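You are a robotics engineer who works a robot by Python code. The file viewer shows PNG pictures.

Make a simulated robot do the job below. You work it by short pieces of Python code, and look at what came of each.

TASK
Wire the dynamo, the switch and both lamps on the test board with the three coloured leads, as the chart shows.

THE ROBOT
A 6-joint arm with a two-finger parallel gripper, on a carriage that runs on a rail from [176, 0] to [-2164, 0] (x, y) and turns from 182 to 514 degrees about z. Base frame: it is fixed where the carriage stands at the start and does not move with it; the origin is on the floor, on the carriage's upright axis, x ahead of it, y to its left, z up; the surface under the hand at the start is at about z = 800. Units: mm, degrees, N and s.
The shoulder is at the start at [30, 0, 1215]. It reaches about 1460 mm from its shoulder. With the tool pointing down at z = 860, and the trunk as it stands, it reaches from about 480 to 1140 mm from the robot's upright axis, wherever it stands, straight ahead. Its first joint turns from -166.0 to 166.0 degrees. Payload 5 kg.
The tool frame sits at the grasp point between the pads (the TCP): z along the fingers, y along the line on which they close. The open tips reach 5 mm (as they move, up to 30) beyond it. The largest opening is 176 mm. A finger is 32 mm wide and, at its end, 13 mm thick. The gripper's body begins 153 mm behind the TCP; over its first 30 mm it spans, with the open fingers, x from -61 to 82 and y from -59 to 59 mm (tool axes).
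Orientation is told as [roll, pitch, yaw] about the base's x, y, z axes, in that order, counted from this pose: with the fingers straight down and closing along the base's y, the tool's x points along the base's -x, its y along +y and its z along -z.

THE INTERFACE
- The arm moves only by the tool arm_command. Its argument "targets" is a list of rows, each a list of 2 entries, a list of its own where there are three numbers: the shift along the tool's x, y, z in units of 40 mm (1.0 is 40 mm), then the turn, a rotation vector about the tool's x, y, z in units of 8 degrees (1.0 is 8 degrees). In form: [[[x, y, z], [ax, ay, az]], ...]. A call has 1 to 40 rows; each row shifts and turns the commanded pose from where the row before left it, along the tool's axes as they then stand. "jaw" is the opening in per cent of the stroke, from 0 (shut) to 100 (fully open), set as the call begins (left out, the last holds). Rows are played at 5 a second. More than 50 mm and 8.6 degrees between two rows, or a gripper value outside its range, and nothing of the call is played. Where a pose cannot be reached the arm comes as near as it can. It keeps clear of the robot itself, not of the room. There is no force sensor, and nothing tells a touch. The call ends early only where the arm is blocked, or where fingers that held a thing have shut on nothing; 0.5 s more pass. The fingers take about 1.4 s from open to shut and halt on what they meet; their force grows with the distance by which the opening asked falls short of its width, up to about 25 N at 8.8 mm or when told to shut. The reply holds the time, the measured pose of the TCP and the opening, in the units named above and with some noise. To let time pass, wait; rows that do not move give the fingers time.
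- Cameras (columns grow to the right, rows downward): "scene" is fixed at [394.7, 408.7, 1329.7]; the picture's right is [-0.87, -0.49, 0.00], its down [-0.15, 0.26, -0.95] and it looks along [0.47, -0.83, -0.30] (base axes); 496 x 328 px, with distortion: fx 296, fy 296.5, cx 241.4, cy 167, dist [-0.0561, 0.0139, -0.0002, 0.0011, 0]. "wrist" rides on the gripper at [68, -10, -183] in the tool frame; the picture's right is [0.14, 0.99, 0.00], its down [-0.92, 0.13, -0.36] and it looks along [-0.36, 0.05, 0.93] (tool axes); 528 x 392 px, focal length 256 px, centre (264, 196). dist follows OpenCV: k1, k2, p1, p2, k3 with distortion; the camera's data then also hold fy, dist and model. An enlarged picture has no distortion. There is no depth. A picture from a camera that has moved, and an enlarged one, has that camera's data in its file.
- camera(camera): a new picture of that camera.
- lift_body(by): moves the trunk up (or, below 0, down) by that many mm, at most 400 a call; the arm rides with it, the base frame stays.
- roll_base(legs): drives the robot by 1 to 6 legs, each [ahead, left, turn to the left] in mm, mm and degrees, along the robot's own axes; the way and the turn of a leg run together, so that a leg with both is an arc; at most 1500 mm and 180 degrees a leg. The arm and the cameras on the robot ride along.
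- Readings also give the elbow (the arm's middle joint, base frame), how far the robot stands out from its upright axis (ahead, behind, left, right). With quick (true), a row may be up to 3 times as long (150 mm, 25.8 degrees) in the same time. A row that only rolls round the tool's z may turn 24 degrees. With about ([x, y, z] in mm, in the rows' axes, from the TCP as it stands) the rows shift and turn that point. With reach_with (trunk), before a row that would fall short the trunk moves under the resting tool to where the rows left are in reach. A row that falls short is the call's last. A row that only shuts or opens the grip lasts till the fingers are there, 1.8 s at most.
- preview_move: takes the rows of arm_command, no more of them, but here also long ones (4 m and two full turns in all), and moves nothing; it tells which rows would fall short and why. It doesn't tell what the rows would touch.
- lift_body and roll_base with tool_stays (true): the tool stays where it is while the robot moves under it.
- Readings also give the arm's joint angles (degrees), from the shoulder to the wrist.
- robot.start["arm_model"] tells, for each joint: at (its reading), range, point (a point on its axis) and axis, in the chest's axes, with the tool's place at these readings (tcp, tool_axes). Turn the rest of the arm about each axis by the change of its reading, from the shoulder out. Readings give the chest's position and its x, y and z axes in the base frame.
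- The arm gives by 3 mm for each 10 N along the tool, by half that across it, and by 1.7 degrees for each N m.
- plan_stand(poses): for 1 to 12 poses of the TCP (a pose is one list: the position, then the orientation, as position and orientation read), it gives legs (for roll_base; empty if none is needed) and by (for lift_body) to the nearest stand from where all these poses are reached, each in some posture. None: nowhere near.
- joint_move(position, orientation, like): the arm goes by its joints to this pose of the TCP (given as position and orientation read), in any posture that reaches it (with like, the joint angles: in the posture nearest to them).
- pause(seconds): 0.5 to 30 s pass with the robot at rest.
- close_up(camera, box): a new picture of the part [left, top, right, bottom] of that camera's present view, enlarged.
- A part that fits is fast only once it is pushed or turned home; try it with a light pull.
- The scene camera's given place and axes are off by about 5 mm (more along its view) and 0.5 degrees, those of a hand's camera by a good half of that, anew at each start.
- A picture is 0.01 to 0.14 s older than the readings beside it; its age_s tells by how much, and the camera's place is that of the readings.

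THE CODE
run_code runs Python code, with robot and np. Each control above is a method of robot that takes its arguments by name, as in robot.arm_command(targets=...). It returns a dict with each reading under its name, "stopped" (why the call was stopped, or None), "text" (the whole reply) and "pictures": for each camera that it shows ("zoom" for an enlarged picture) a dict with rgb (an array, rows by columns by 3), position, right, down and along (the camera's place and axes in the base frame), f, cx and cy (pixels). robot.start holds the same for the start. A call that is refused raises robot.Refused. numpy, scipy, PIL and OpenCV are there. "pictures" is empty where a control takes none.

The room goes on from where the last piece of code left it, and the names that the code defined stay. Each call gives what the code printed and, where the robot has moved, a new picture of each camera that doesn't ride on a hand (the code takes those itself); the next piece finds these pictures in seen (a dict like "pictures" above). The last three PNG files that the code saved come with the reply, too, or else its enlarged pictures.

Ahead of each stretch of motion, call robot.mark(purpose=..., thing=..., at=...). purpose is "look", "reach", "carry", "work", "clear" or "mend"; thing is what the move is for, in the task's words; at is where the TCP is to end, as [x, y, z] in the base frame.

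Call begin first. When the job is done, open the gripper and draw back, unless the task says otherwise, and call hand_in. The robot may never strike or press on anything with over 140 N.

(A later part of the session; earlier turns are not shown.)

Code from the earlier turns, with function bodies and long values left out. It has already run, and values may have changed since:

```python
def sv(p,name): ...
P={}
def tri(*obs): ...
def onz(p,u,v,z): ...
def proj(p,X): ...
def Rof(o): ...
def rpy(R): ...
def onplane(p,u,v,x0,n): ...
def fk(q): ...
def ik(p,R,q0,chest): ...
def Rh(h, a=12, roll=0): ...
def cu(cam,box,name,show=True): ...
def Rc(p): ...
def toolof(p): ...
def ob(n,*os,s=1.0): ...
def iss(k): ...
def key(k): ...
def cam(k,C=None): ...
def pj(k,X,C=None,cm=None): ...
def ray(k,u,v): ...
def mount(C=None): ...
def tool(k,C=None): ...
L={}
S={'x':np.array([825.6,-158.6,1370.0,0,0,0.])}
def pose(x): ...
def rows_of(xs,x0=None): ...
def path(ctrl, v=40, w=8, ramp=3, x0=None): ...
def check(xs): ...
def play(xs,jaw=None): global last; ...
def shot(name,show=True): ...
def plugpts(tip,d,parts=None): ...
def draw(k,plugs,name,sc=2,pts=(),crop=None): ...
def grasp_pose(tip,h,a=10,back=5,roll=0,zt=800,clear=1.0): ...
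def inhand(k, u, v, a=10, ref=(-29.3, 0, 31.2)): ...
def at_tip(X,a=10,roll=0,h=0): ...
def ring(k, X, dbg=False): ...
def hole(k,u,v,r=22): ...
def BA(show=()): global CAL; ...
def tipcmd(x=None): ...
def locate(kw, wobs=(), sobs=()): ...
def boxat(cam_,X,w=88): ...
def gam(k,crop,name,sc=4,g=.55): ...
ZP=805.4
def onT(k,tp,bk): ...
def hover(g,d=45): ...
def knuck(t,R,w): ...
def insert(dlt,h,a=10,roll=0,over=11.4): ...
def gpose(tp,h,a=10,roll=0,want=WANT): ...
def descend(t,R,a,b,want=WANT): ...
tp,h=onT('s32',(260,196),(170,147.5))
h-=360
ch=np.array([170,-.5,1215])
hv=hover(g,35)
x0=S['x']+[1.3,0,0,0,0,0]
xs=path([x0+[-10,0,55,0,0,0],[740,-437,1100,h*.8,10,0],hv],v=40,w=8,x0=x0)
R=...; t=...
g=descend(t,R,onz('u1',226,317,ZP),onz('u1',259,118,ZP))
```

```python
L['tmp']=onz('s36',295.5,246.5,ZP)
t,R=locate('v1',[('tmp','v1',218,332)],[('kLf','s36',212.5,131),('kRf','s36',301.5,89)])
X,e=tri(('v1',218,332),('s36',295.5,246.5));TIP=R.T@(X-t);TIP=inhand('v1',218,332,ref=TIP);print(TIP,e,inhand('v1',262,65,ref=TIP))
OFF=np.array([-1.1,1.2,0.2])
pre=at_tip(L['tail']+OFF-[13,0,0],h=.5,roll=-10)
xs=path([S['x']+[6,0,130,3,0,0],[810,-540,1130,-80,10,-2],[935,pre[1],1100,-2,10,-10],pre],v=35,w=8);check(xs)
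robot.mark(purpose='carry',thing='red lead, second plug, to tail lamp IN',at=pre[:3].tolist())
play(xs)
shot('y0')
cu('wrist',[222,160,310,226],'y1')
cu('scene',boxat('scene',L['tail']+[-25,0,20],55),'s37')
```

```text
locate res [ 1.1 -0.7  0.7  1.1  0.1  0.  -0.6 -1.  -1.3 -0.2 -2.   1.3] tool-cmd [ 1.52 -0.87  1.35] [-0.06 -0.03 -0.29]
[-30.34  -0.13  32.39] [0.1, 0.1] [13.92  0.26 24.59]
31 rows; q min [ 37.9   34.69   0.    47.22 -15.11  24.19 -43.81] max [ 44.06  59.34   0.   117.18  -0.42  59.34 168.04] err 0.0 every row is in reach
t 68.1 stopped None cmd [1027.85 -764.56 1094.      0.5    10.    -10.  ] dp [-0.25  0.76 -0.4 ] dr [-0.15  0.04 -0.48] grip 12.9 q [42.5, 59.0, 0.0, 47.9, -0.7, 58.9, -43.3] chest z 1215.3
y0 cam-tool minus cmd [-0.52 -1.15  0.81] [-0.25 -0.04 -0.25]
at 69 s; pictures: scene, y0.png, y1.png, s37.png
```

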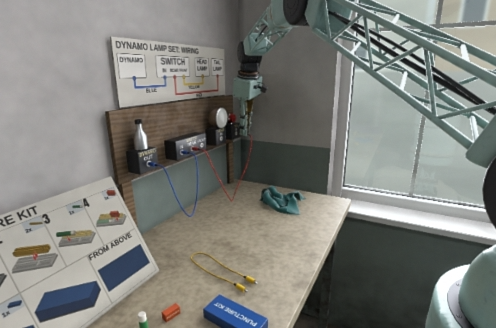

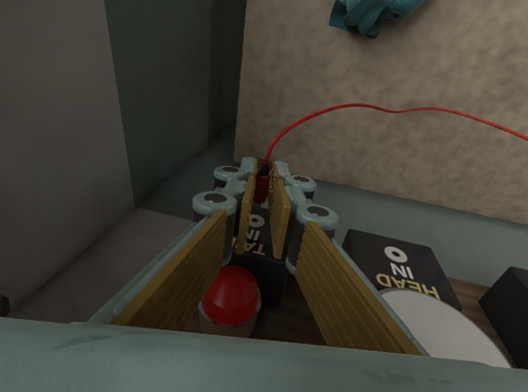

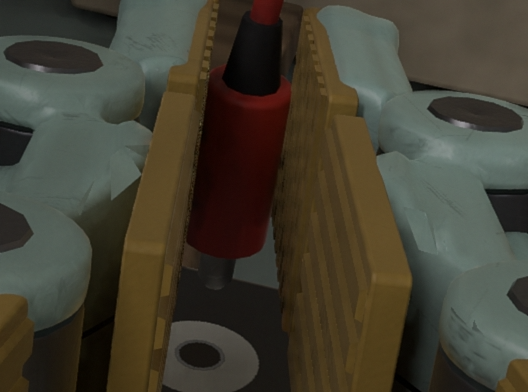

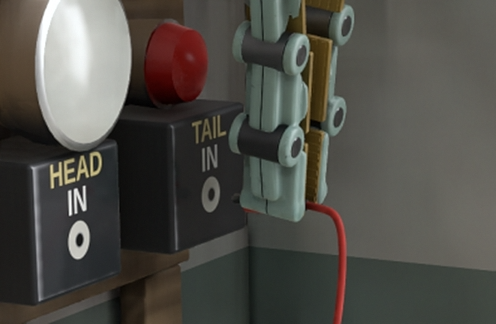

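```python
cu('wrist',boxat('y0',L['head']),'y2',False)
cu('wrist',[350,230,528,375],'y3')
ht=hole('y1',199,354,28);rh=ring('y2',L['head'])
t,R=locate('y1',[('tail',)+ht,('head',)+rh],[('kR','s37',297,146.5),('kL','s37',338.5,115.5)])
Xt,e=tri(ht,ring('s37',L['tail']));print('tail',Xt,e,'head',tri(rh,ring('s37',L['head'])))
T2=inhand('y1',215,284,ref=TIP);B2=inhand('y1',265,18,ref=TIP);print(T2,B2)
print('socket - tip',Xt-(t+R@T2),R@(T2-B2))
X,e=tri(('y1',215,284),('s37',233,199.5));print('tip by both',R.T@(X-t),e,Xt-X)
draw('s37',[(t+R@T2,R@(T2-B2))],'o1.png',5,pts=[Xt]+knuck(t,R,12.9),crop=[170,90,370,240])
th=np.linspace(0,2*np.pi,24)
C=onplane('s4',279.5,77,[0,L['head'][1],0],[0,1,0]);print('lamp rim centre',C,onplane('s4',281,17,C,[1,0,0]),onplane('s4',280,137,C,[1,0,0]))
print('tail lamp tip',onplane('s37',190,58,[0,L['tail'][1],0],[0,1,0]))
draw('y3',[],'o2.png',2,pts=[C+43*np.array([0,np.cos(a),np.sin(a)]) for a in th])
```

```text
hole ('y1', np.float64(199.88688946015424), np.float64(355.1580976863753)) 778
ring y2 [252.69 193.95] r 9.64 n 72 sd 0.04 yz [-641.91 1068.19]
locate res [ 1.3  0.2  0.  -0.1  0.6 -0.2  0.2  0.  14.2  0.4 -0.3 -0.4  0.3  0.4] tool-cmd [-0.37  0.12  0.53] [-0.1  -0.01 -0.2 ]
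ring s37 [210.85 194.41] r 9.63 n 72 sd 0.08 yz [-769.95 1067.49]
ring s37 [ 79.07 239.95] r 9.64 n 72 sd 0.06 yz [-640.16 1067.49]
tail [1077.66 -770.24 1067.42] [0.0, 0.0] head (array([1078.17, -641.36, 1067.18]), [0.0, 0.0])
[-30.32  -0.6   32.39] [13.9   0.68 24.59]
socket - tip [14.66 -0.73 -1.01] [44.91 -1.03  0.23]
tip by both [-31.12  -0.59  34.98] [0.3, 0.3] [13.43 -0.32  1.37]
lamp rim centre [1071.3  -640.1  1155.97] [1071.3  -644.47 1198.  ] [1071.3  -638.31 1112.91]
tail lamp tip [1089.02 -770.2  1139.4 ]
at 69 s; pictures: y3.png, o1.png, o2.png
```

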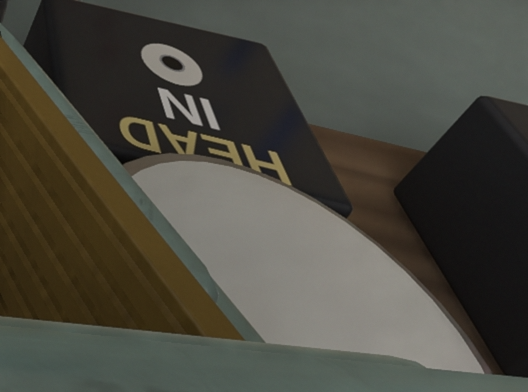

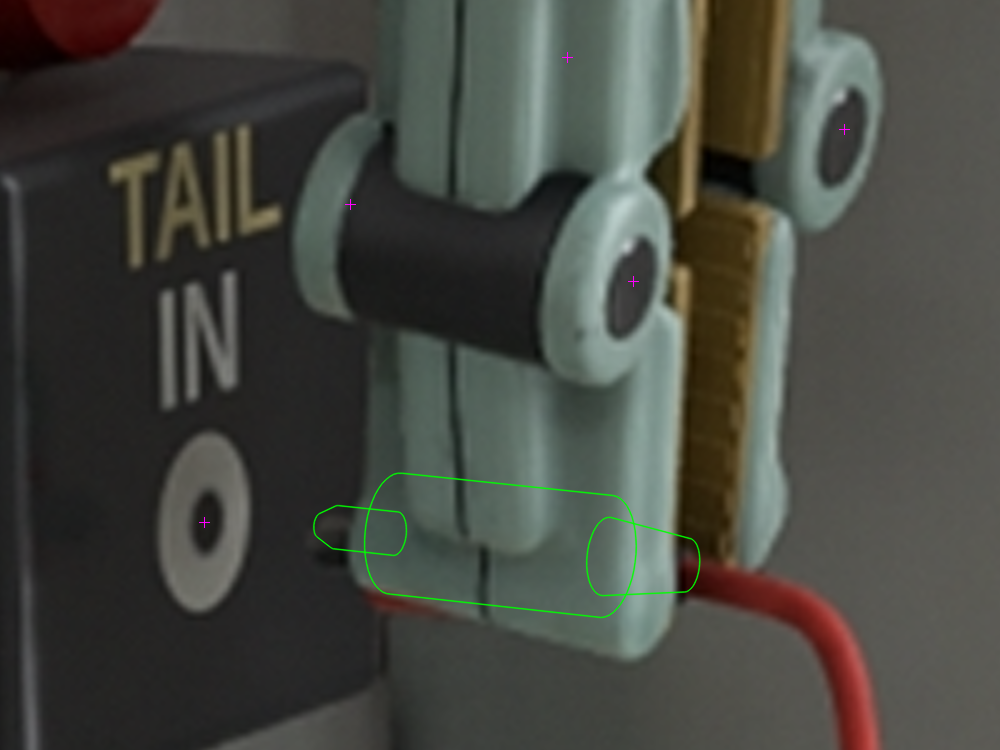

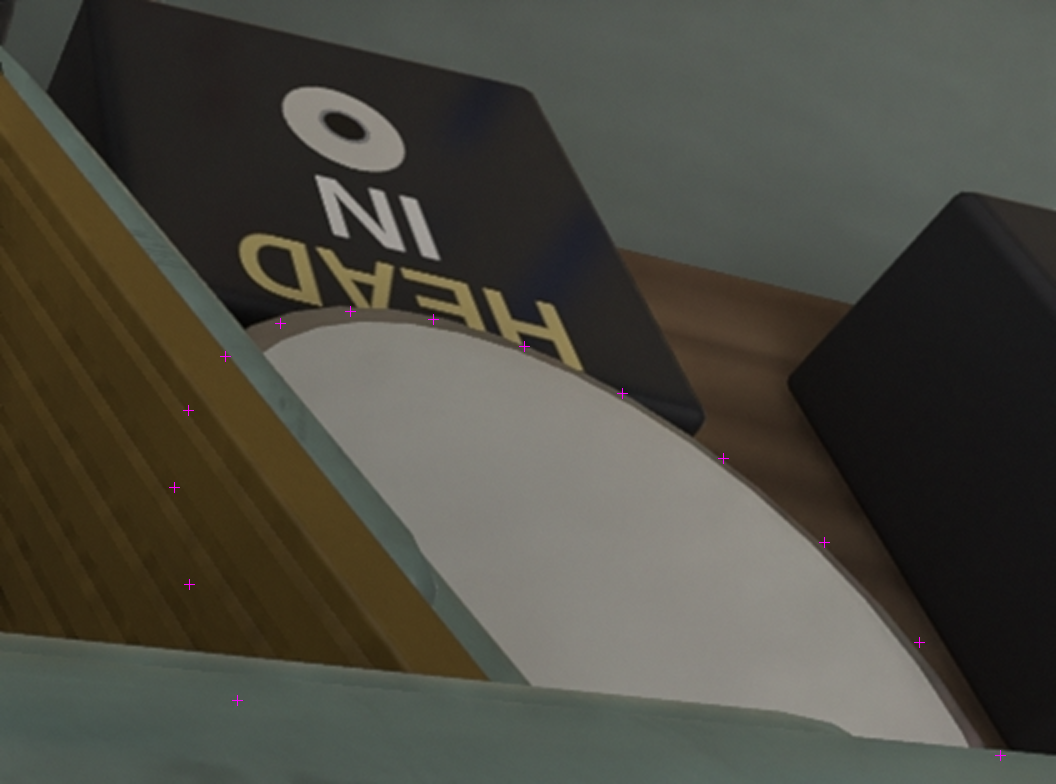

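```python
shot('y0',False);cu('wrist',[222,160,310,226],'y1',False);cu('wrist',boxat('y0',L['head']),'y2',False)
cu('scene',boxat('scene',L['tail']+[-25,0,15],30),'s38',False)
ht=hole('y1',199,354,28);rh=ring('y2',L['head']);L['tail']=np.array([1077.5,-770.0,1067.5])
t,R=locate('y1',[('tail',)+ht,('head',)+rh],[('kR','s37',296.5,147.5),('kL','s37',338.5,116.5)])
X,e=tri(('y1',215,284),('s37',232.6,197.6));T2=R.T@(X-t);print('tip by both',T2,e,L['tail']-X)
Xb,e=tri(('y1',265,18),('s37',307,205));B2=R.T@(Xb-t);print('back by both',B2,e,X-Xb)
P['s38']['rgb']=(255*(P['s38']['rgb']/255.)**.6).astype(np.uint8)
draw('s38',[(X,X-Xb)],'o1.png',3,pts=[L['tail']]+knuck(t,R,12.9),crop=[130,20,450,290])
gam('y1',[150,0,320,392],'o2.png',2)
```

```text
y0 cam-tool minus cmd [-0.33 -1.43  0.82] [-0.16 -0.   -0.28]
hole ('y1', np.float64(199.73748395378692), np.float64(355.32284980744544)) 779
ring y2 [252.56 196.93] r 9.63 n 72 sd 0.04 yz [-641.91 1068.19]
locate res [ 1.5  0.1  0.5 -0.2  0.7 -0.2  0.2  0.2 -0.1 -0.  -0.3 -0.6 -0.1  0.2] tool-cmd [-0.2   0.3   0.13] [-0.1  -0.   -0.22]
tip by both [-30.83  -0.56  33.51] [0.0, 0.0] [13.64 -0.52  0.49]
back by both [13.77  0.7  25.25] [0.0, 0.0] [45.36 -1.08 -0.16]
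at 69 s; pictures: o1.png, o2.png
```

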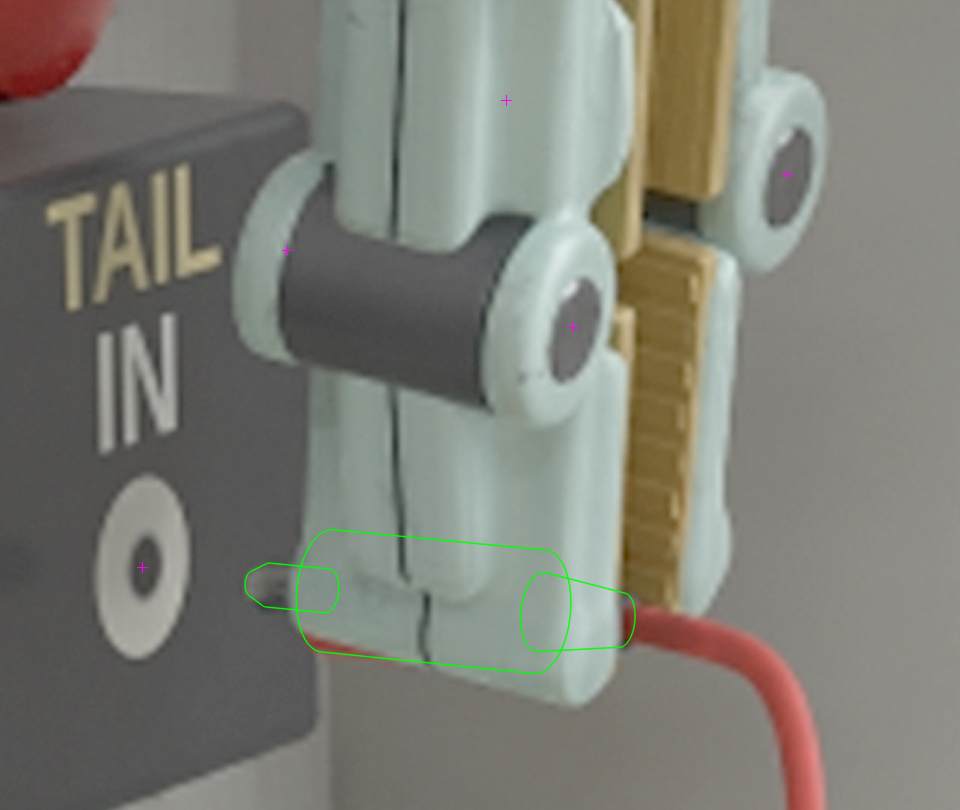

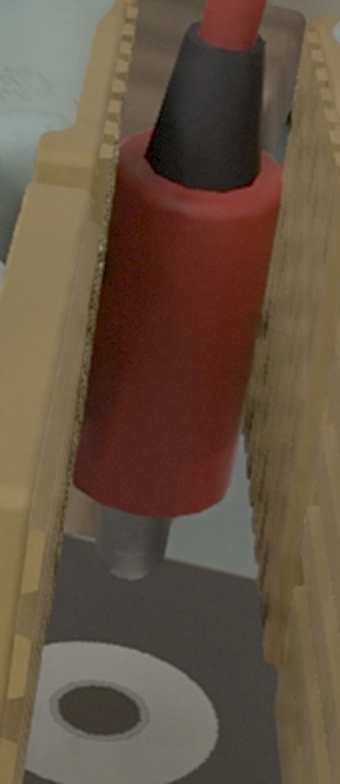

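```python
TIP=T2.copy()
xs=insert(np.array([13.75,-0.5,0.4]),1.7,roll=-10,over=13.4);xs.insert(-1,(xs[-1]+xs[-2])/2)
robot.mark(purpose='work',thing='red plug into tail lamp IN',at=xs[-1][:3].tolist())
play(xs)
shot('z0',False)
cu('wrist',[222,155,310,221],'z1')
cu('scene',boxat('scene',L['tail']+[-25,0,20],55),'s39')
gam('z1',[160,200,310,340],'o1.png',g=.45)
```

```text
t 70.6 stopped None cmd [1054.91 -765.82 1094.4     1.7    10.    -10.  ] dp [-3.51 -1.58  0.6 ] dr [ 0.21  0.66 -0.21] grip 12.9 q [41.8, 62.7, 0.0, 39.4, -0.6, 64.5, -44.1] chest z 1215.1
z0 cam-tool minus cmd [-3.68 -1.89 -0.85] [ 0.09  0.75 -0.18]
at 71 s; pictures: scene, z1.png, s39.png, o1.png
```

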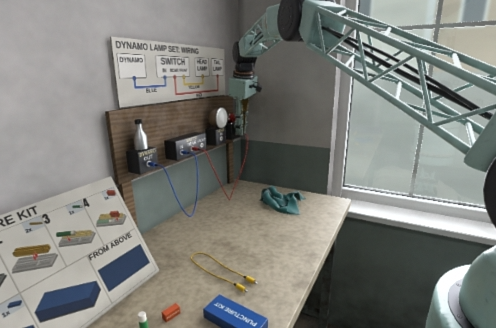

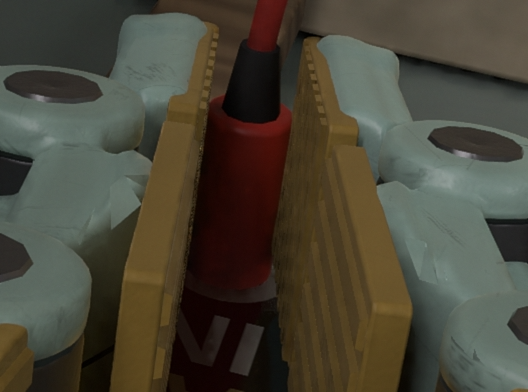

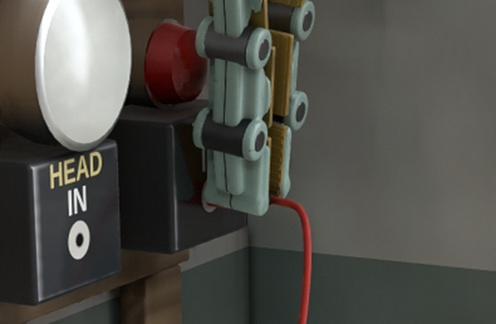

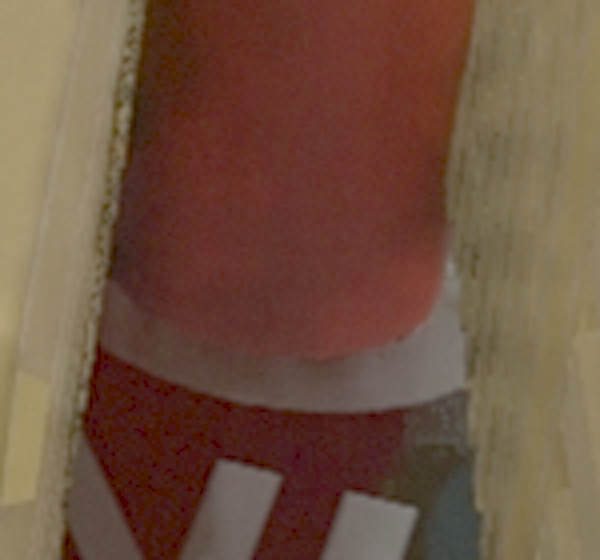

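```python
shot('z0',False);cu('wrist',[222,155,310,221],'z1',False);cu('wrist',boxat('z0',L['head']),'z2',False)
t,R=locate('z1',[('head',)+ring('z2',L['head'])],[('kR','s39',259.5,142),('kL','s39',302,111)])
print('socket - tip',L['tail']-(t+R@TIP))
Xb,e=tri(('z1',262,45),('s39',271,200.5));print('back',R.T@(Xb-t),e,L['tail']-Xb)
for kw,uv,ks,uv2,n in[('f1',(261,42),'s16',(243,204.5),'dyn'),('l1',(263,48),'s25',(269,215),'in')]:
    Xb,e=tri((kw,)+uv,(ks,)+uv2);print(n,e,L[n]-Xb)
gam('s39',[180,150,320,240],'o1.png',6)
```

```text
z0 cam-tool minus cmd [-3.64 -1.92 -0.87] [ 0.08  0.7  -0.18]
ring z2 [247.69 189.68] r 9.59 n 72 sd 0.04 yz [-641.87 1067.21]
locate res [ 0.9  0.2 -1.3 -0.3  0.5  0.4  0.1  0.2  0.4 -0.8 -1.2  0.6] tool-cmd [-4.22 -0.69  0.2 ] [ 0.16  0.68 -0.18]
socket - tip [-9.17  0.82  0.47]
back [13.78  0.31 26.03] [0.1, 0.1] [36.07  1.23  0.46]
dyn [0.2, 0.2] [35.43 -0.13  0.52]
in [0.4, 0.4] [36.   -0.19 -1.11]
at 71 s; pictures: o1.png
```

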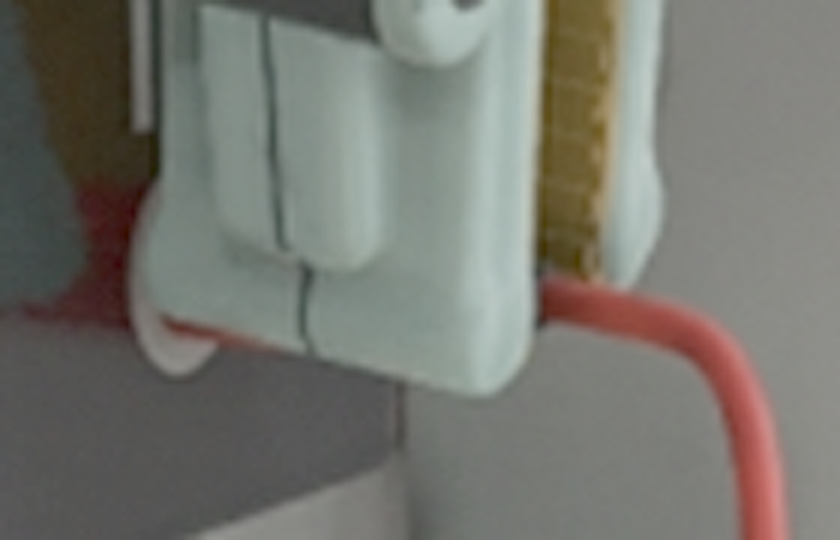

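```python
x=S['x']+[-5.4,0,0,0,0,0]
robot.mark(purpose='work',thing='red plug in tail lamp IN, light pull',at=x[:3].tolist())
play(path([x],v=3,ramp=1))
shot('A0',False)
cu('wrist',[222,155,310,221],'A1',False)
gam('A1',[160,200,310,340],'o1.png',g=.45)
cu('scene',boxat('scene',L['tail']+[-25,0,20],55),'s40')
cu('scene',[185,245,268,300],'s41')
h=np.degrees(np.arctan2(*(L['yAt']-L['yAb'])[[1,0]]))-360
for ro in(0,-1,-2,-3):
    g=gpose(L['yAt'],h,roll=ro);print(ro,g,ik(*pose(g),np.array([20,50,0,124,-10,20,170.]),ch))
```

```text
t 71.5 stopped None cmd [1049.51 -765.82 1094.4     1.7    10.    -10.  ] dp [ 1.69 -1.38  0.5 ] dr [-0.06  0.24 -0.26] grip 12.9 q [42.0, 62.0, 0.0, 41.0, -0.4, 63.1, -44.2] chest z 1215.1
A0 cam-tool minus cmd [ 1.22 -1.12  0.71] [-0.03  0.15 -0.05]
0 [ 706.26 -177.65  830.66 -191.16   10.      0.  ] (array([ 18.49,  47.21,   0.  , 127.73,  -4.91,  15.03, 177.51]), np.float64(8.48049542935904e-13))
-1 [ 706.17 -178.08  830.65 -191.16   10.     -1.  ] (array([ 19.08,  47.23,   0.  , 127.63,  -1.51,  15.19, 173.48]), np.float64(8.724740889339404e-12))
-2 [ 706.09 -178.51  830.64 -191.16   10.     -2.  ] (array([ 19.67,  47.26,   0.  , 127.52,   1.79,  15.41, 169.55]), np.float64(5.193452341369107e-11))
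-3 [ 706.   -178.94  830.62 -191.16   10.     -3.  ] (array([ 20.25,  47.3 ,   0.  , 127.39,   4.97,  15.7 , 165.74]), np.float64(5.618649510846437e-11))
at 71 s; pictures: scene, o1.png, s40.png, s41.png
```

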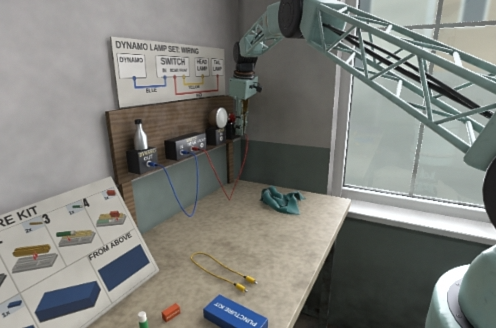

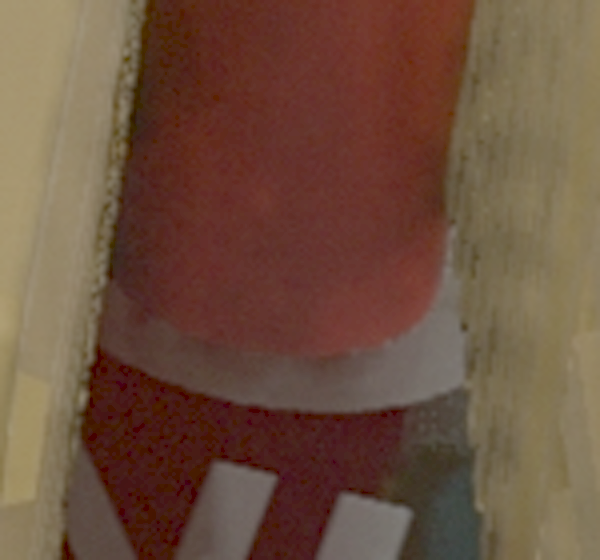

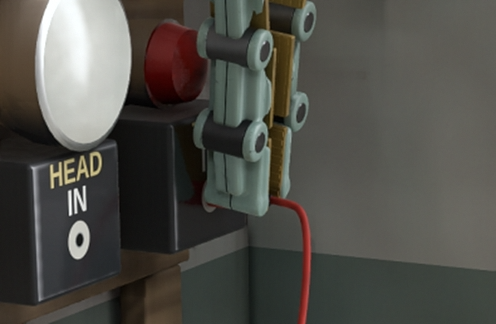

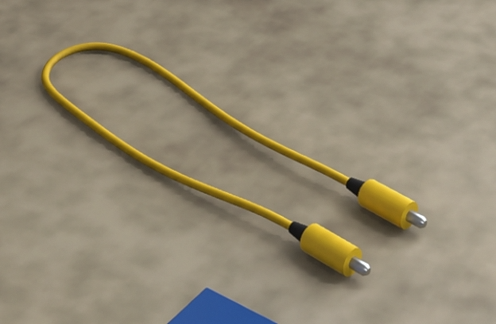

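```python
g=gpose(L['yAt'],h+.3,roll=-2);hv=hover(g,35)
x0=S['x']+[1.3,0,0,0,0,0]
xs=path([x0+[-14,10,60,0,0,0],[760,-260,1090,h*.8,10,-2],hv],v=40,w=8,x0=x0);check(xs)
robot.mark(purpose='clear',thing='red plug in tail lamp IN',at=(x0[:3]+[-14,10,45]).tolist())
play([x0],jaw=16)
robot.mark(purpose='reach',thing='yellow lead, first plug',at=g[:3].tolist())
play(xs)
shot('B0',False)
cu('wrist',[215,130,320,209],'B1')
cu('scene',boxat('scene',[700,-172,850],70),'s42')
cu('scene',boxat('scene',L['tail']+[-10,50,0],55),'s43')
```

```text
27 rows; q min [ 19.64  33.31   0.    42.43 -14.75  19.11 -43.4 ] max [ 41.81  60.8    0.   127.02   1.3   62.7  169.77] err 0.0 every row is in reach
t 72.3 stopped None cmd [1050.81 -765.82 1094.4     1.7    10.    -10.  ] dp [ 0.49 -1.18  0.5 ] dr [-0.06  0.24 -0.26] grip 27.5 q [41.9, 62.0, 0.0, 40.9, -0.4, 63.2, -44.2] chest z 1215.2
t 78.2 stopped None cmd [ 711.87 -180.66  865.09 -190.86   10.     -2.  ] dp [1.03 0.66 3.31] dr [-0.13  0.03 -0.67] grip 27.5 q [19.5, 43.9, 0.0, 127.0, 1.1, 19.3, 170.6] chest z 1215.2
B0 cam-tool minus cmd [ 2.73 -0.09  2.06] [-0.21  0.15 -0.46]
at 78 s; pictures: scene, B1.png, s42.png, s43.png
```

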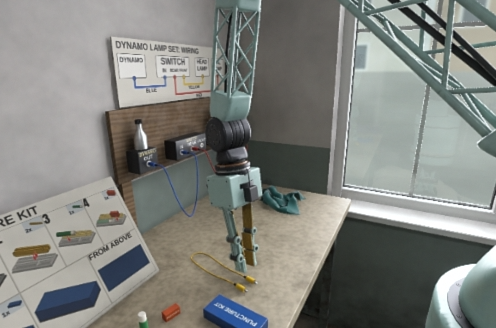

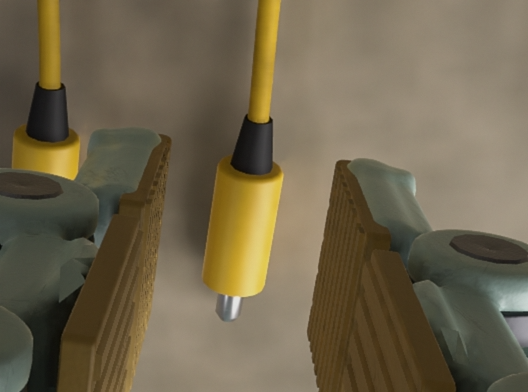

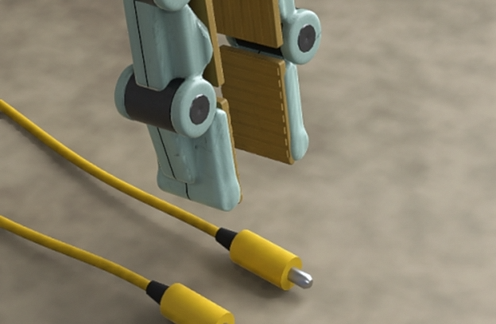

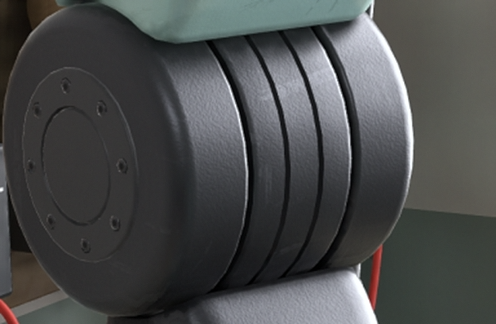

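```python
L['tmp']=onz('s42',309,283.5,ZP);L['tmp2']=onz('s42',218.5,234,ZP);print(L['tmp'],L['tmp2'],L['yAt'],L['yAb'])
t,R=locate('B1',[('tmp','B1',228,316),('tmp2','B1',259.5,119)],[('kLfo','s42',199,109),('kRfo','s42',307,38.5),('pRfo','s42',289,163)])
g=descend(t,R,onz('B1',228,316,ZP),onz('B1',259.5,119,ZP),want=np.array([-30.2,0,30.9]))
check(path([g],v=14,ramp=2))
```

```text
[ 673.53 -171.55  805.4 ] [ 717.51 -180.41  805.4 ] [ 673.   -172.03  805.41] [ 717.14 -180.74  805.27]
locate res [-0.3  0.3  1.4  0.1 -0.1 -0.1  0.3  1.8 -0.4 -1.8  0.3 -1.1 -2.7 -0.5
  1.4  0.8] tool-cmd [1.81 0.38 1.03] [-0.19  0.13 -0.46]
dh -0.30456476271729116 g [ 706.33 -179.77  829.49 -191.17   10.     -2.  ]
4 rows; q min [ 19.67  44.62   0.   127.11   1.36  15.37 169.51] max [ 19.77  47.4    0.   127.42   1.73  18.47 169.74] err 0.0 every row is in reach
at 78 s; pictures: scene
```

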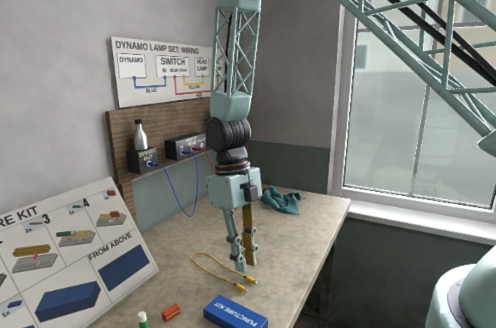

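```python
g[2]=829.7
robot.mark(purpose='reach',thing='yellow lead, first plug',at=g[:3].tolist())
play(path([g],v=14,ramp=2))
play([g],jaw=0)
shot('C0',False)
cu('wrist',[222,152,310,218],'C1')
cu('scene',boxat('scene',[700,-172,835],65),'s44')
```

```text
t 79.4 stopped None cmd [ 706.33 -179.77  829.7  -191.17   10.     -2.  ] dp [2.77 1.37 2.2 ] dr [-0.03  0.01 -0.08] grip 27.5 q [19.6, 47.2, 0.0, 127.5, 1.6, 15.5, 169.9] chest z 1215.2
t 80.1 stopped None cmd [ 706.33 -179.77  829.7  -191.17   10.     -2.  ] dp [2.87 1.37 2.1 ] dr [-0.13  0.03 -0.16] grip 12.9 q [19.6, 47.2, 0.0, 127.5, 1.6, 15.5, 169.9] chest z 1215.1
C0 cam-tool minus cmd [2.75 0.14 0.53] [-0.09 -0.06 -0.09]
at 80 s; pictures: scene, C1.png, s44.png
```

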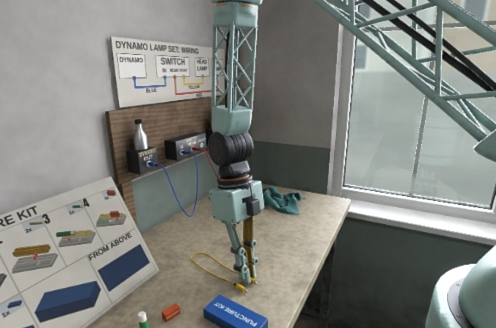

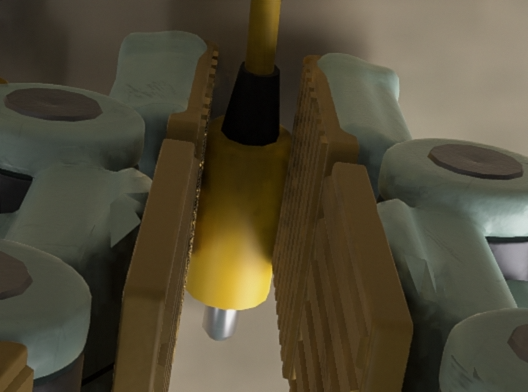

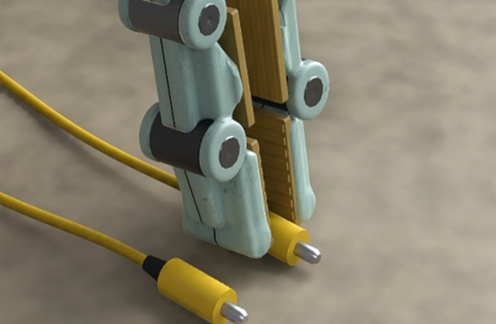

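```python
L['tmp']=onz('s44',318,258.5,ZP)
t,R=locate('C1',[('tmp','C1',217.5,335)],[('kLf','s44',229,152),('kRf','s44',313.5,92.5)])
X,e=tri(('C1',217.5,335),('s44',318,258.5));TIP=R.T@(X-t);TIP=inhand('C1',217.5,335,ref=TIP);print(TIP,e,inhand('C1',260,69,ref=TIP))
c=np.array([onz('w2',u,v,801.5) for u,v in[(216,112),(203,160),(180,215),(150,268),(132,310),(127,340),(137,362),(160,370),(185,360),(210,320),(235,265),(255,205),(273,133)]]);print('len',np.linalg.norm(np.diff(c,axis=0),axis=1).sum())
OFF=np.array([-.4,.6,0.2])
pre=at_tip(L['head']+OFF-[12,0,0],h=.3)
def tract(xs,Lh):
    b=L['yBb'][:2].copy()
    for x in list(xs)+[xs[-1]+[22,0,0,0,0,0]]:
        a=x[:2]-10*np.array([np.cos(np.radians(x[3])),np.sin(np.radians(x[3]))]);l=Lh+145*(1093-x[2])/262;d=a-b;n=np.linalg.norm(d)
        if n>l: b=a-d/n*l
    return b,np.degrees(np.arctan2(-d[1],-d[0]))
for cp in([[790,-400,1095,-110,10,0],[880,-640,1095,-3,10,0]],[[750,-400,1095,-110,10,0],[800,-640,1095,-10,10,0]],[[730,-400,1095,-110,10,0],[750,-660,1095,-20,10,0]]):
    xs=path([S['x']+[6,0,130,3,0,0]]+cp+[pre],v=35,w=8);print(len(xs),tract(xs,255),tract(xs,235))
```

```text
locate res [ 0.3  1.5 -0.6 -0.4 -0.3 -0.  -0.4 -0.2 -0.5  0.8 -0.9  0.1] tool-cmd [ 1.62 -0.03  1.87] [-0.05 -0.01 -0.1 ]
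[-30.68  -0.16  31.99] [0.0, 0.0] [13.41  0.05 24.22]
len 408.85713481642927
30 (array([ 859.77, -461.2 ]), np.float64(135.49122244995615)) (array([ 868.88, -480.64]), np.float64(137.31843871440753))
31 (array([ 845.92, -476.48]), np.float64(140.13564755084482)) (array([ 855.21, -496.88]), np.float64(142.50842981144254))
31 (array([ 835.97, -489.2 ]), np.float64(143.7716934435941)) (array([ 845.72, -510.19]), np.float64(146.50366338703225))
at 80 s; pictures: none, as the robot has not moved
```

```python
xs=path([S['x']+[6,0,130,3,0,0],[760,-400,1095,-110,10,0],[815,-640,1095,-10,10,0],pre],v=32,w=8);check(xs)
robot.mark(purpose='carry',thing='yellow lead, first plug, to head lamp IN',at=pre[:3].tolist())
play(xs)
shot('D0')
cu('wrist',[222,160,310,226],'D1')
cu('scene',boxat('scene',L['head']+[-25,0,40],55),'s45')
```

```text
32 rows; q min [ 19.73  29.59   0.    58.97 -17.08  16.35 -43.27] max [ 44.2   53.8    0.   127.47   7.63  59.74 169.52] err 0.0 every row is in reach
t 87.1 stopped None cmd [1029.24 -639.53 1093.98    0.3    10.      0.  ] dp [ 0.46 -0.57  0.52] dr [-0.   0.2 -0.2] grip 12.9 q [39.6, 53.8, 0.0, 59.0, 7.3, 59.9, -43.1] chest z 1215.2
D0 cam-tool minus cmd [-1.11 -1.02 -0.1 ] [ 0.14  0.2  -0.11]
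at 87 s; pictures: scene, D0.png, D1.png, s45.png
```

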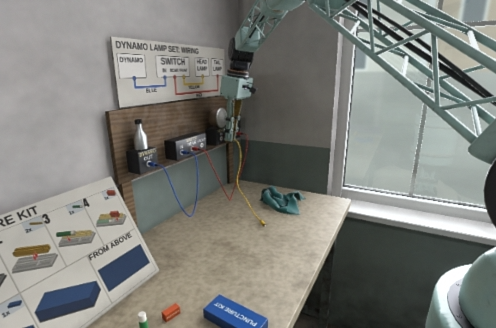

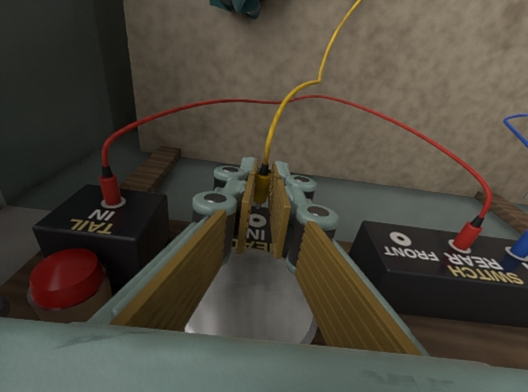

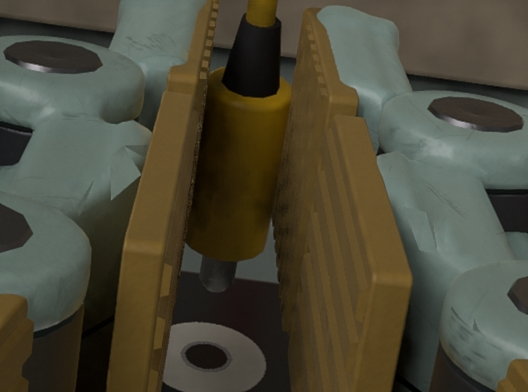

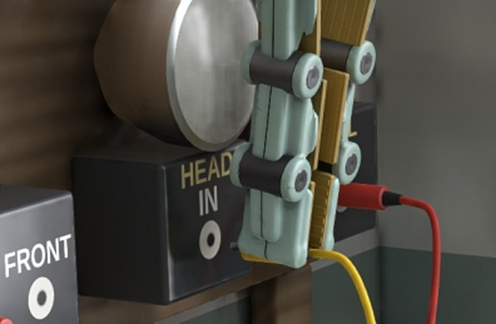

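```python
shot('D0',False);cu('wrist',[222,160,310,226],'D1',False);cu('wrist',boxat('D0',L['front']),'D2',False)
cu('wrist',boxat('D0',L['tail']+[-12,0,0],88),'D3')
t,R=locate('D1',[('head',)+hole('D1',205,355,28),('front',)+ring('D2',L['front'])],[('kR','s45',301,180),('kL','s45',351,163)])
T2=inhand('D1',216.5,287,ref=TIP);B2=inhand('D1',260.5,22,ref=TIP);print(T2,B2)
print('socket - tip',L['head']-(t+R@T2),R@(T2-B2))
X,e=tri(('D1',216.5,287),('s45',231.5,246));print('tip by both',R.T@(X-t),e,L['head']-X)
Xb,e=tri(('D1',260.5,22),('s45',310,252.5));print('back by both',R.T@(Xb-t),e,X-Xb)
print('knuckle fronts at home',[t+R@np.array([-17.5,24,z])+[22,0,0] for z in(-6,-17,-58)])
draw('s45',[(t+R@T2,R@(T2-B2)),(L['tail']+[9.1,0,0],[1,0,0])],'o1.png',5,pts=[L['head']]+knuck(t,R,12.9),crop=[180,130,420,290])
```

```text
D0 cam-tool minus cmd [-1.11 -1.02 -0.1 ] [ 0.14  0.2  -0.11]
hole ('D1', np.float64(206.50255754475702), np.float64(356.54219948849106)) 782
ring D2 [266.58 197.56] r 9.67 n 72 sd 0.05 yz [-500.27 1068.02]
locate res [ 0.4  0.5  0.8  0.3 -0.3 -1.4  0.1  0.3 -0.1 -0.7  0.5  0.2  0.7  0.6] tool-cmd [-0.42 -0.63 -0.57] [0.03 0.22 0.02]
[-30.61  -0.32  31.98] [13.35  0.13 24.23]
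socket - tip [12.99  0.17  0.51] [44.63 -0.21 -0.18]
tip by both [-31.19  -0.29  33.43] [0.1, 0.1] [12.17  0.13  1.84]
back by both [13.17  0.18 24.71] [0.1, 0.1] [45.2  -0.22 -1.07]
knuckle fronts at home [array([1066.91, -616.07, 1102.31]), array([1065.04, -616.09, 1113.15]), array([1058.08, -616.14, 1153.55])]
at 87 s; pictures: D3.png, o1.png
```

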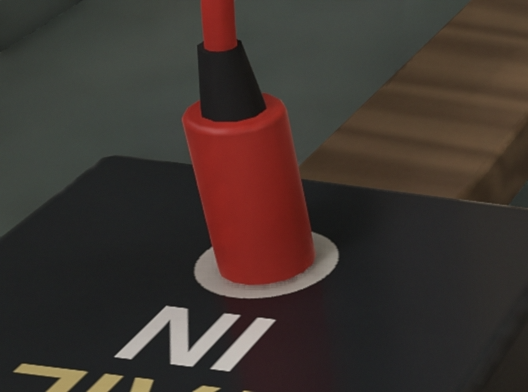

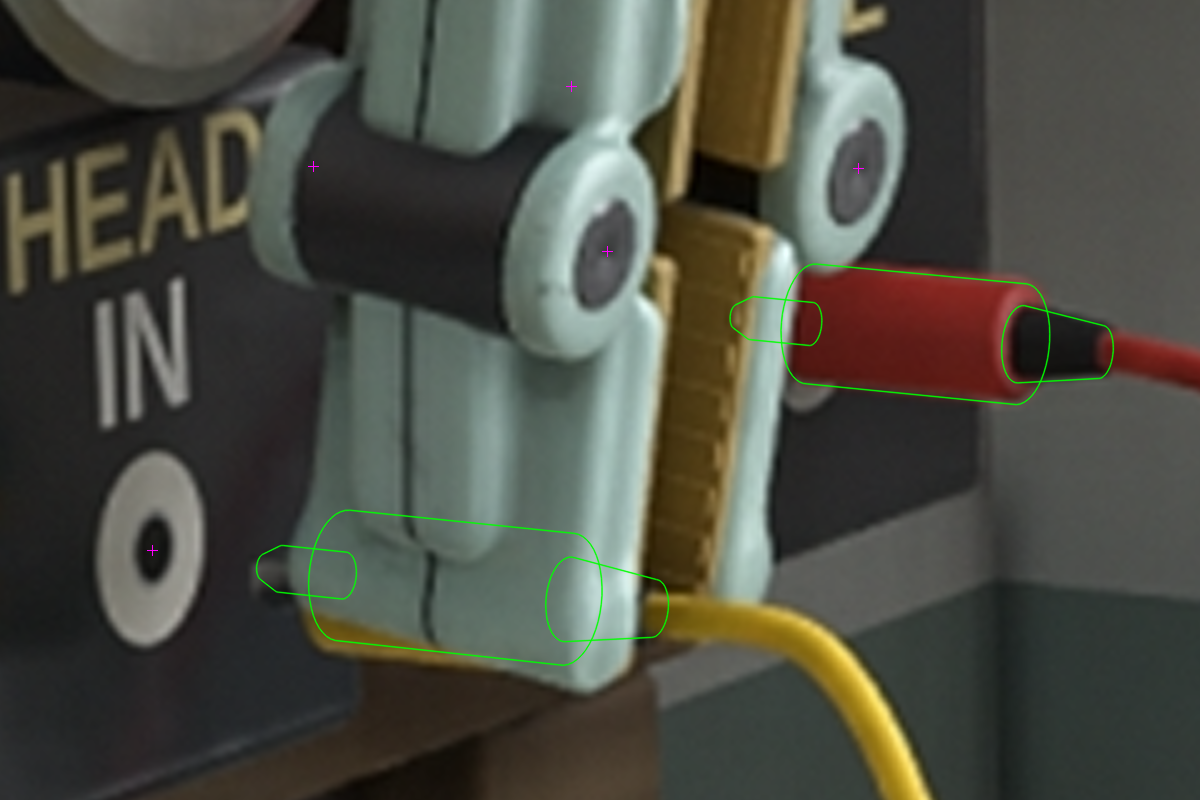

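```python
TIP=np.array([-31.05,-0.3,33.1]);d=L['head']-(t+R@TIP);print(d)
xs=insert(d,0.6,a=11,over=13.4);xs.insert(-1,(xs[-1]+xs[-2])/2)
robot.mark(purpose='work',thing='yellow plug into head lamp IN',at=xs[-1][:3].tolist())
play(xs)
shot('E0',False)
cu('wrist',[222,155,310,221],'E1')
cu('scene',boxat('scene',L['head']+[-25,0,40],55),'s46')
gam('E1',[160,200,310,340],'o1.png',g=.45)
```

```text
[12.36  0.14  1.54]
t 89.1 stopped None cmd [1054.53 -639.58 1094.88    0.6    11.      0.  ] dp [-3.23  0.38  0.82] dr [ 0.19  0.7  -0.46] grip 12.9 q [39.0, 55.5, 0.0, 54.9, 7.5, 61.8, -42.3] chest z 1214.8
E0 cam-tool minus cmd [-4.42 -0.71  0.88] [ 0.2   0.86 -0.36]
at 89 s; pictures: scene, E1.png, s46.png, o1.png
```

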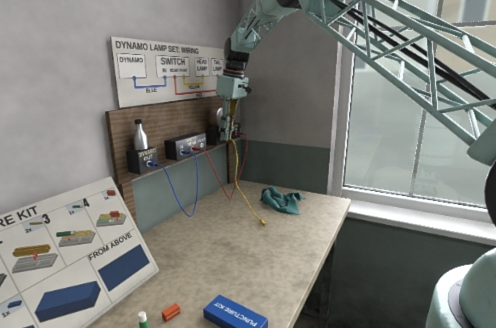

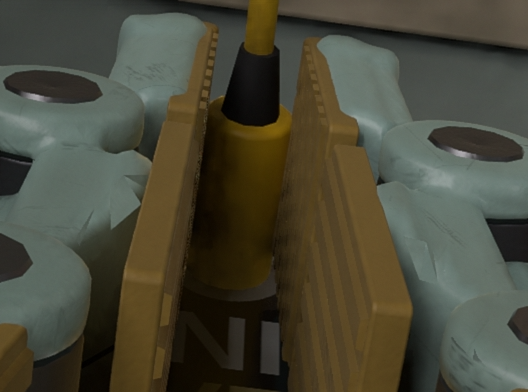

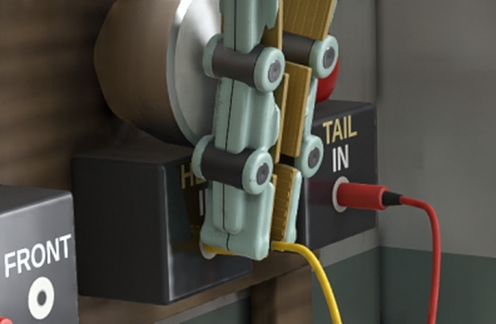

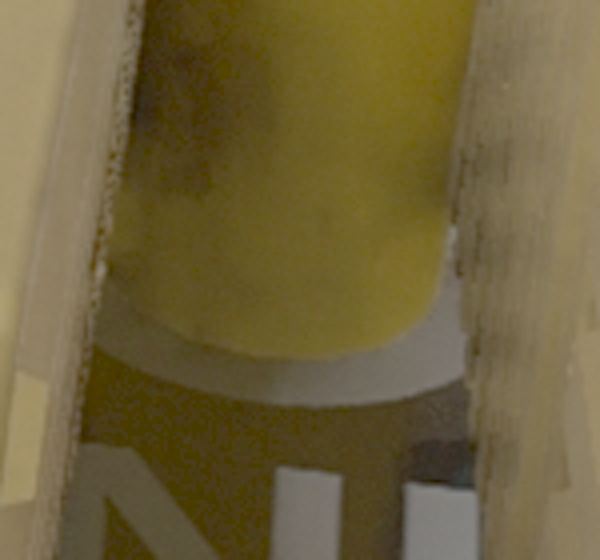

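```python
x=S['x']+[-5.5,0,0,0,0,0]
robot.mark(purpose='work',thing='yellow plug in head lamp IN, light pull',at=x[:3].tolist())
play(path([x],v=3,ramp=1))
shot('F0',False)
cu('wrist',[222,155,310,221],'F1',False)
gam('F1',[160,200,310,340],'o1.png',g=.45)
cu('scene',[236,204,291,240],'s47')
cu('scene',[160,125,330,237],'s48')
```

```text
t 89.8 stopped None cmd [1049.03 -639.58 1094.88    0.6    11.      0.  ] dp [1.97 0.58 0.32] dr [-0.1  -0.2  -0.52] grip 12.9 q [39.2, 54.9, 0.0, 56.4, 8.0, 60.3, -42.7] chest z 1215.7
F0 cam-tool minus cmd [ 2.05 -0.27 -0.84] [-0.07 -0.18 -0.57]
at 90 s; pictures: scene, o1.png, s47.png, s48.png
```

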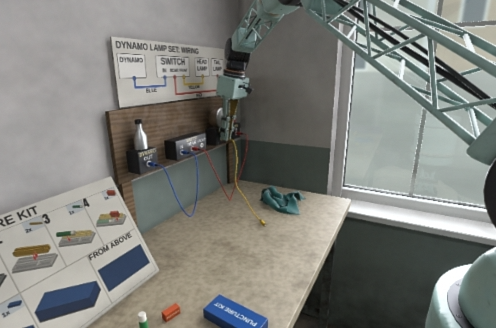

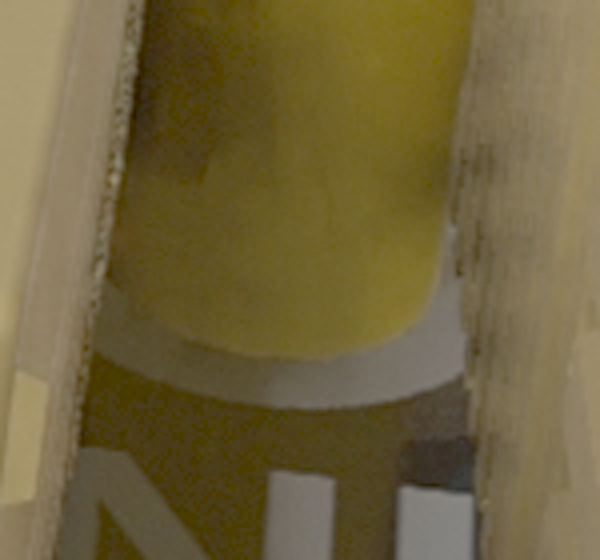

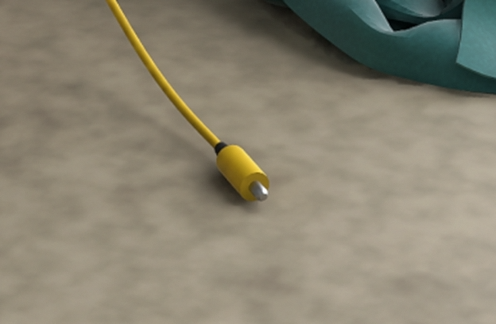

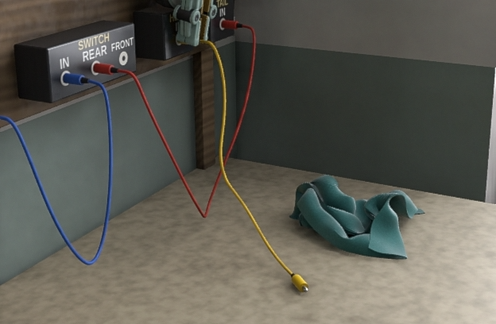

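```python
tp,h=onT('s47',(263,196),(220,147))
for ro in(0,1,2,3,4,5):
    g=gpose(tp,h,roll=ro);print(ro,g,ik(*pose(g),np.array([36,50,0,100,5,30,-170.]),ch))
for ro in(-3,-4,-5):
    g=gpose(tp,h-360,roll=ro);print(ro,g,ik(*pose(g),np.array([36,50,0,100,5,30,170.]),ch))
```

```text
tip [ 784.67 -465.97  805.4 ] len 44.8 h 138.4
0 [ 809.83 -487.91  830.66  138.41   10.      0.  ] (array([  38.83,   55.84,    0.  ,   93.95,    0.74,   40.2 , -177.85]), np.float64(1.26106035382943e-11))
1 [ 810.12 -487.58  830.65  138.41   10.      1.  ] (array([  38.41,   55.86,    0.  ,   93.9 ,   -0.67,   40.28, -176.19]), np.float64(8.243074447637659e-12))
2 [ 810.41 -487.26  830.64  138.41   10.      2.  ] (array([  37.99,   55.89,    0.  ,   93.84,   -2.08,   40.39, -174.53]), np.float64(1.8903512735958143e-12))
3 [ 810.71 -486.93  830.62  138.41   10.      3.  ] (array([  37.57,   55.93,    0.  ,   93.77,   -3.47,   40.54, -172.89]), np.float64(1.7999596936559498e-12))
4 [ 811.   -486.6   830.59  138.41   10.      4.  ] (array([  37.15,   55.98,    0.  ,   93.7 ,   -4.85,   40.71, -171.26]), np.float64(1.2243095203634269e-11))
5 [ 811.29 -486.27  830.56  138.41   10.      5.  ] (array([  36.74,   56.04,    0.  ,   93.62,   -6.21,   40.92, -169.64]), np.float64(1.2929099006480148e-11))
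-3 [ 808.95 -488.9   830.62 -221.59   10.     -3.  ] (array([ 40.09,  55.84,   0.  ,  94.05,   4.98,  40.15, 177.13]), np.float64(6.761303070705604e-13))
-4 [ 808.66 -489.23  830.59 -221.59   10.     -4.  ] (array([ 40.52,  55.86,   0.  ,  94.07,   6.39,  40.19, 175.46]), np.float64(5.094133455674223e-13))
-5 [ 808.37 -489.56  830.56 -221.59   10.     -5.  ] (array([ 40.94,  55.89,   0.  ,  94.08,   7.8 ,  40.27, 173.8 ]), np.float64(4.574090880720871e-13))
at 90 s; pictures: none, as the robot has not moved
```

```python
HG=134.3
def gskew(tp,h,hg,roll):
    d=lambda a:np.array([np.cos(np.radians(a)),np.sin(np.radians(a)),0])
    return tp-27*d(h)+27*d(hg)
g=gpose(gskew(tp,h,HG,2),HG,roll=2);hv=hover(g,35);print(ik(*pose(g),np.array([36,50,0,100,5,30,-170.]),ch))
x0=S['x']+[1.4,0,0,0,0,0]
xs=path([x0+[-16,0,55,0,0,0],[830,-505,1085,HG*.8,10,2],hv],v=40,w=8,x0=x0);check(xs)
robot.mark(purpose='clear',thing='yellow plug in head lamp IN',at=(x0[:3]+[-16,0,45]).tolist())
play([x0],jaw=16)
robot.mark(purpose='reach',thing='yellow lead, second plug',at=g[:3].tolist())
play(xs)
shot('G0',False)
cu('wrist',[215,130,320,209],'G1')
cu('scene',boxat('scene',[800,-480,840],55),'s49')
```

```text
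(array([  38.32,   55.91,    0.  ,   93.77,   -1.04,   40.49, -171.59]), np.float64(3.4720725328455137e-13))
20 rows; q min [  38.29   45.27    0.     56.28   -0.98   43.26 -171.64] max [ 41.67  54.37   0.    93.05  11.84  64.21 -44.08] err 0.0 every row is in reach
t 90.8 stopped None cmd [1050.43 -639.58 1094.88    0.6    11.      0.  ] dp [0.47 0.38 0.52] dr [-0.   0.1 -0.4] grip 27.5 q [39.1, 55.0, 0.0, 56.1, 7.9, 60.5, -42.9] chest z 1215.8
t 95.3 stopped None cmd [ 815.18 -491.21  865.09  134.3    10.      2.  ] dp [-0.18  1.51  2.01] dr [-0.18  0.06 -0.52] grip 27.5 q [38.3, 53.7, 0.0, 93.3, -0.9, 43.2, -171.2] chest z 1215.8
G0 cam-tool minus cmd [ 0.83  0.06 -0.07] [-0.07  0.04 -0.34]
at 95 s; pictures: scene, G1.png, s49.png
```

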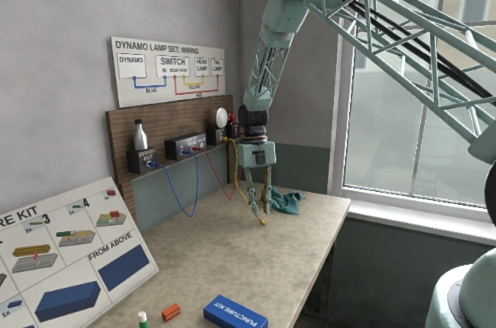

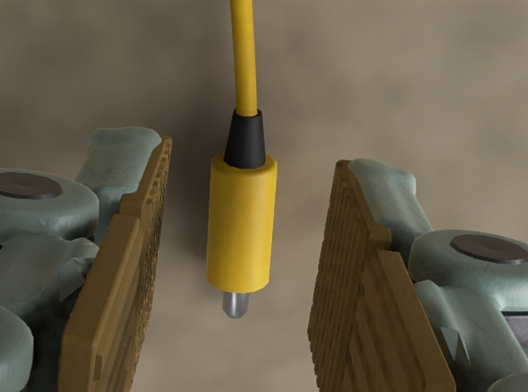

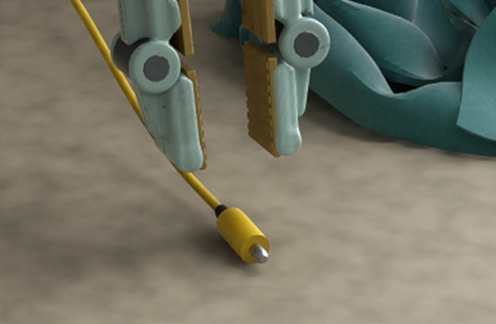

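```python
L['tmp']=onz('s49',263.5,259,ZP);L['tmp2']=onz('s49',220.5,209.5,ZP);print(L['tmp'],L['tmp2'])
t,R=locate('G1',[('tmp','G1',235,314),('tmp2','G1',247,113)],[('kLfo','s49',156,69),('kRfo','s49',307,44.5),('pRfo','s49',273,156)])
print(tri(('G1',235,314),('s49',263.5,259)),tri(('G1',247,113),('s49',220.5,209.5)))
a,hh=onT('G1',(235,314),(247,113))
g=S['x'].copy();g[:3]+=gskew(a,hh,134,2)-(t+R@np.array([-30.2,0,30.6]));print(g)
```

```text
[ 784.42 -465.64  805.4 ] [ 818.09 -495.74  805.4 ]
locate res [ 0.2  0.1  0.5 -0.6  0.3  1.  -0.7  2.6  1.6 -1.9  1.8 -1.7 -2.1 -0.5
  2.6  0.6] tool-cmd [ 0.17  0.14 -0.29] [-0.1   0.16 -0.42]
(array([ 784.6 , -465.97,  805.18]), [0.0, 0.0]) (array([ 818.  , -495.43,  805.56]), [0.1, 0.1])
tip [ 784.73 -466.04  805.4 ] len 44.4 h 138.6
[ 811.05 -489.23  830.54  134.3    10.      2.  ]
at 95 s; pictures: none, as the robot has not moved
```

```python
g[2]=829.9;g[3]=134.1
robot.mark(purpose='reach',thing='yellow lead, second plug',at=g[:3].tolist())
play(path([g],v=14,ramp=2))
play([g],jaw=0)
shot('I0',False)
cu('wrist',[222,152,310,218],'I1')
cu('scene',boxat('scene',[800,-480,830],55),'s50')
```

```text
t 96.6 stopped None cmd [ 811.05 -489.23  829.9   134.1    10.      2.  ] dp [ 0.75 -0.17  2.7 ] dr [ 0.1   0.05 -0.35] grip 27.7 q [38.4, 55.9, 0.0, 93.6, -0.9, 40.8, -171.5] chest z 1215.8
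t 97.3 stopped None cmd [ 811.05 -489.23  829.9   134.1    10.      2.  ] dp [0.55 1.33 1.3 ] dr [ 0.17 -0.02 -0.37] grip 12.7 q [38.4, 56.0, 0.0, 93.6, -0.8, 40.8, -171.5] chest z 1215.7
I0 cam-tool minus cmd [ 0.09 -0.72  0.29] [ 0.17 -0.01 -0.19]
at 97 s; pictures: scene, I1.png, s50.png
```

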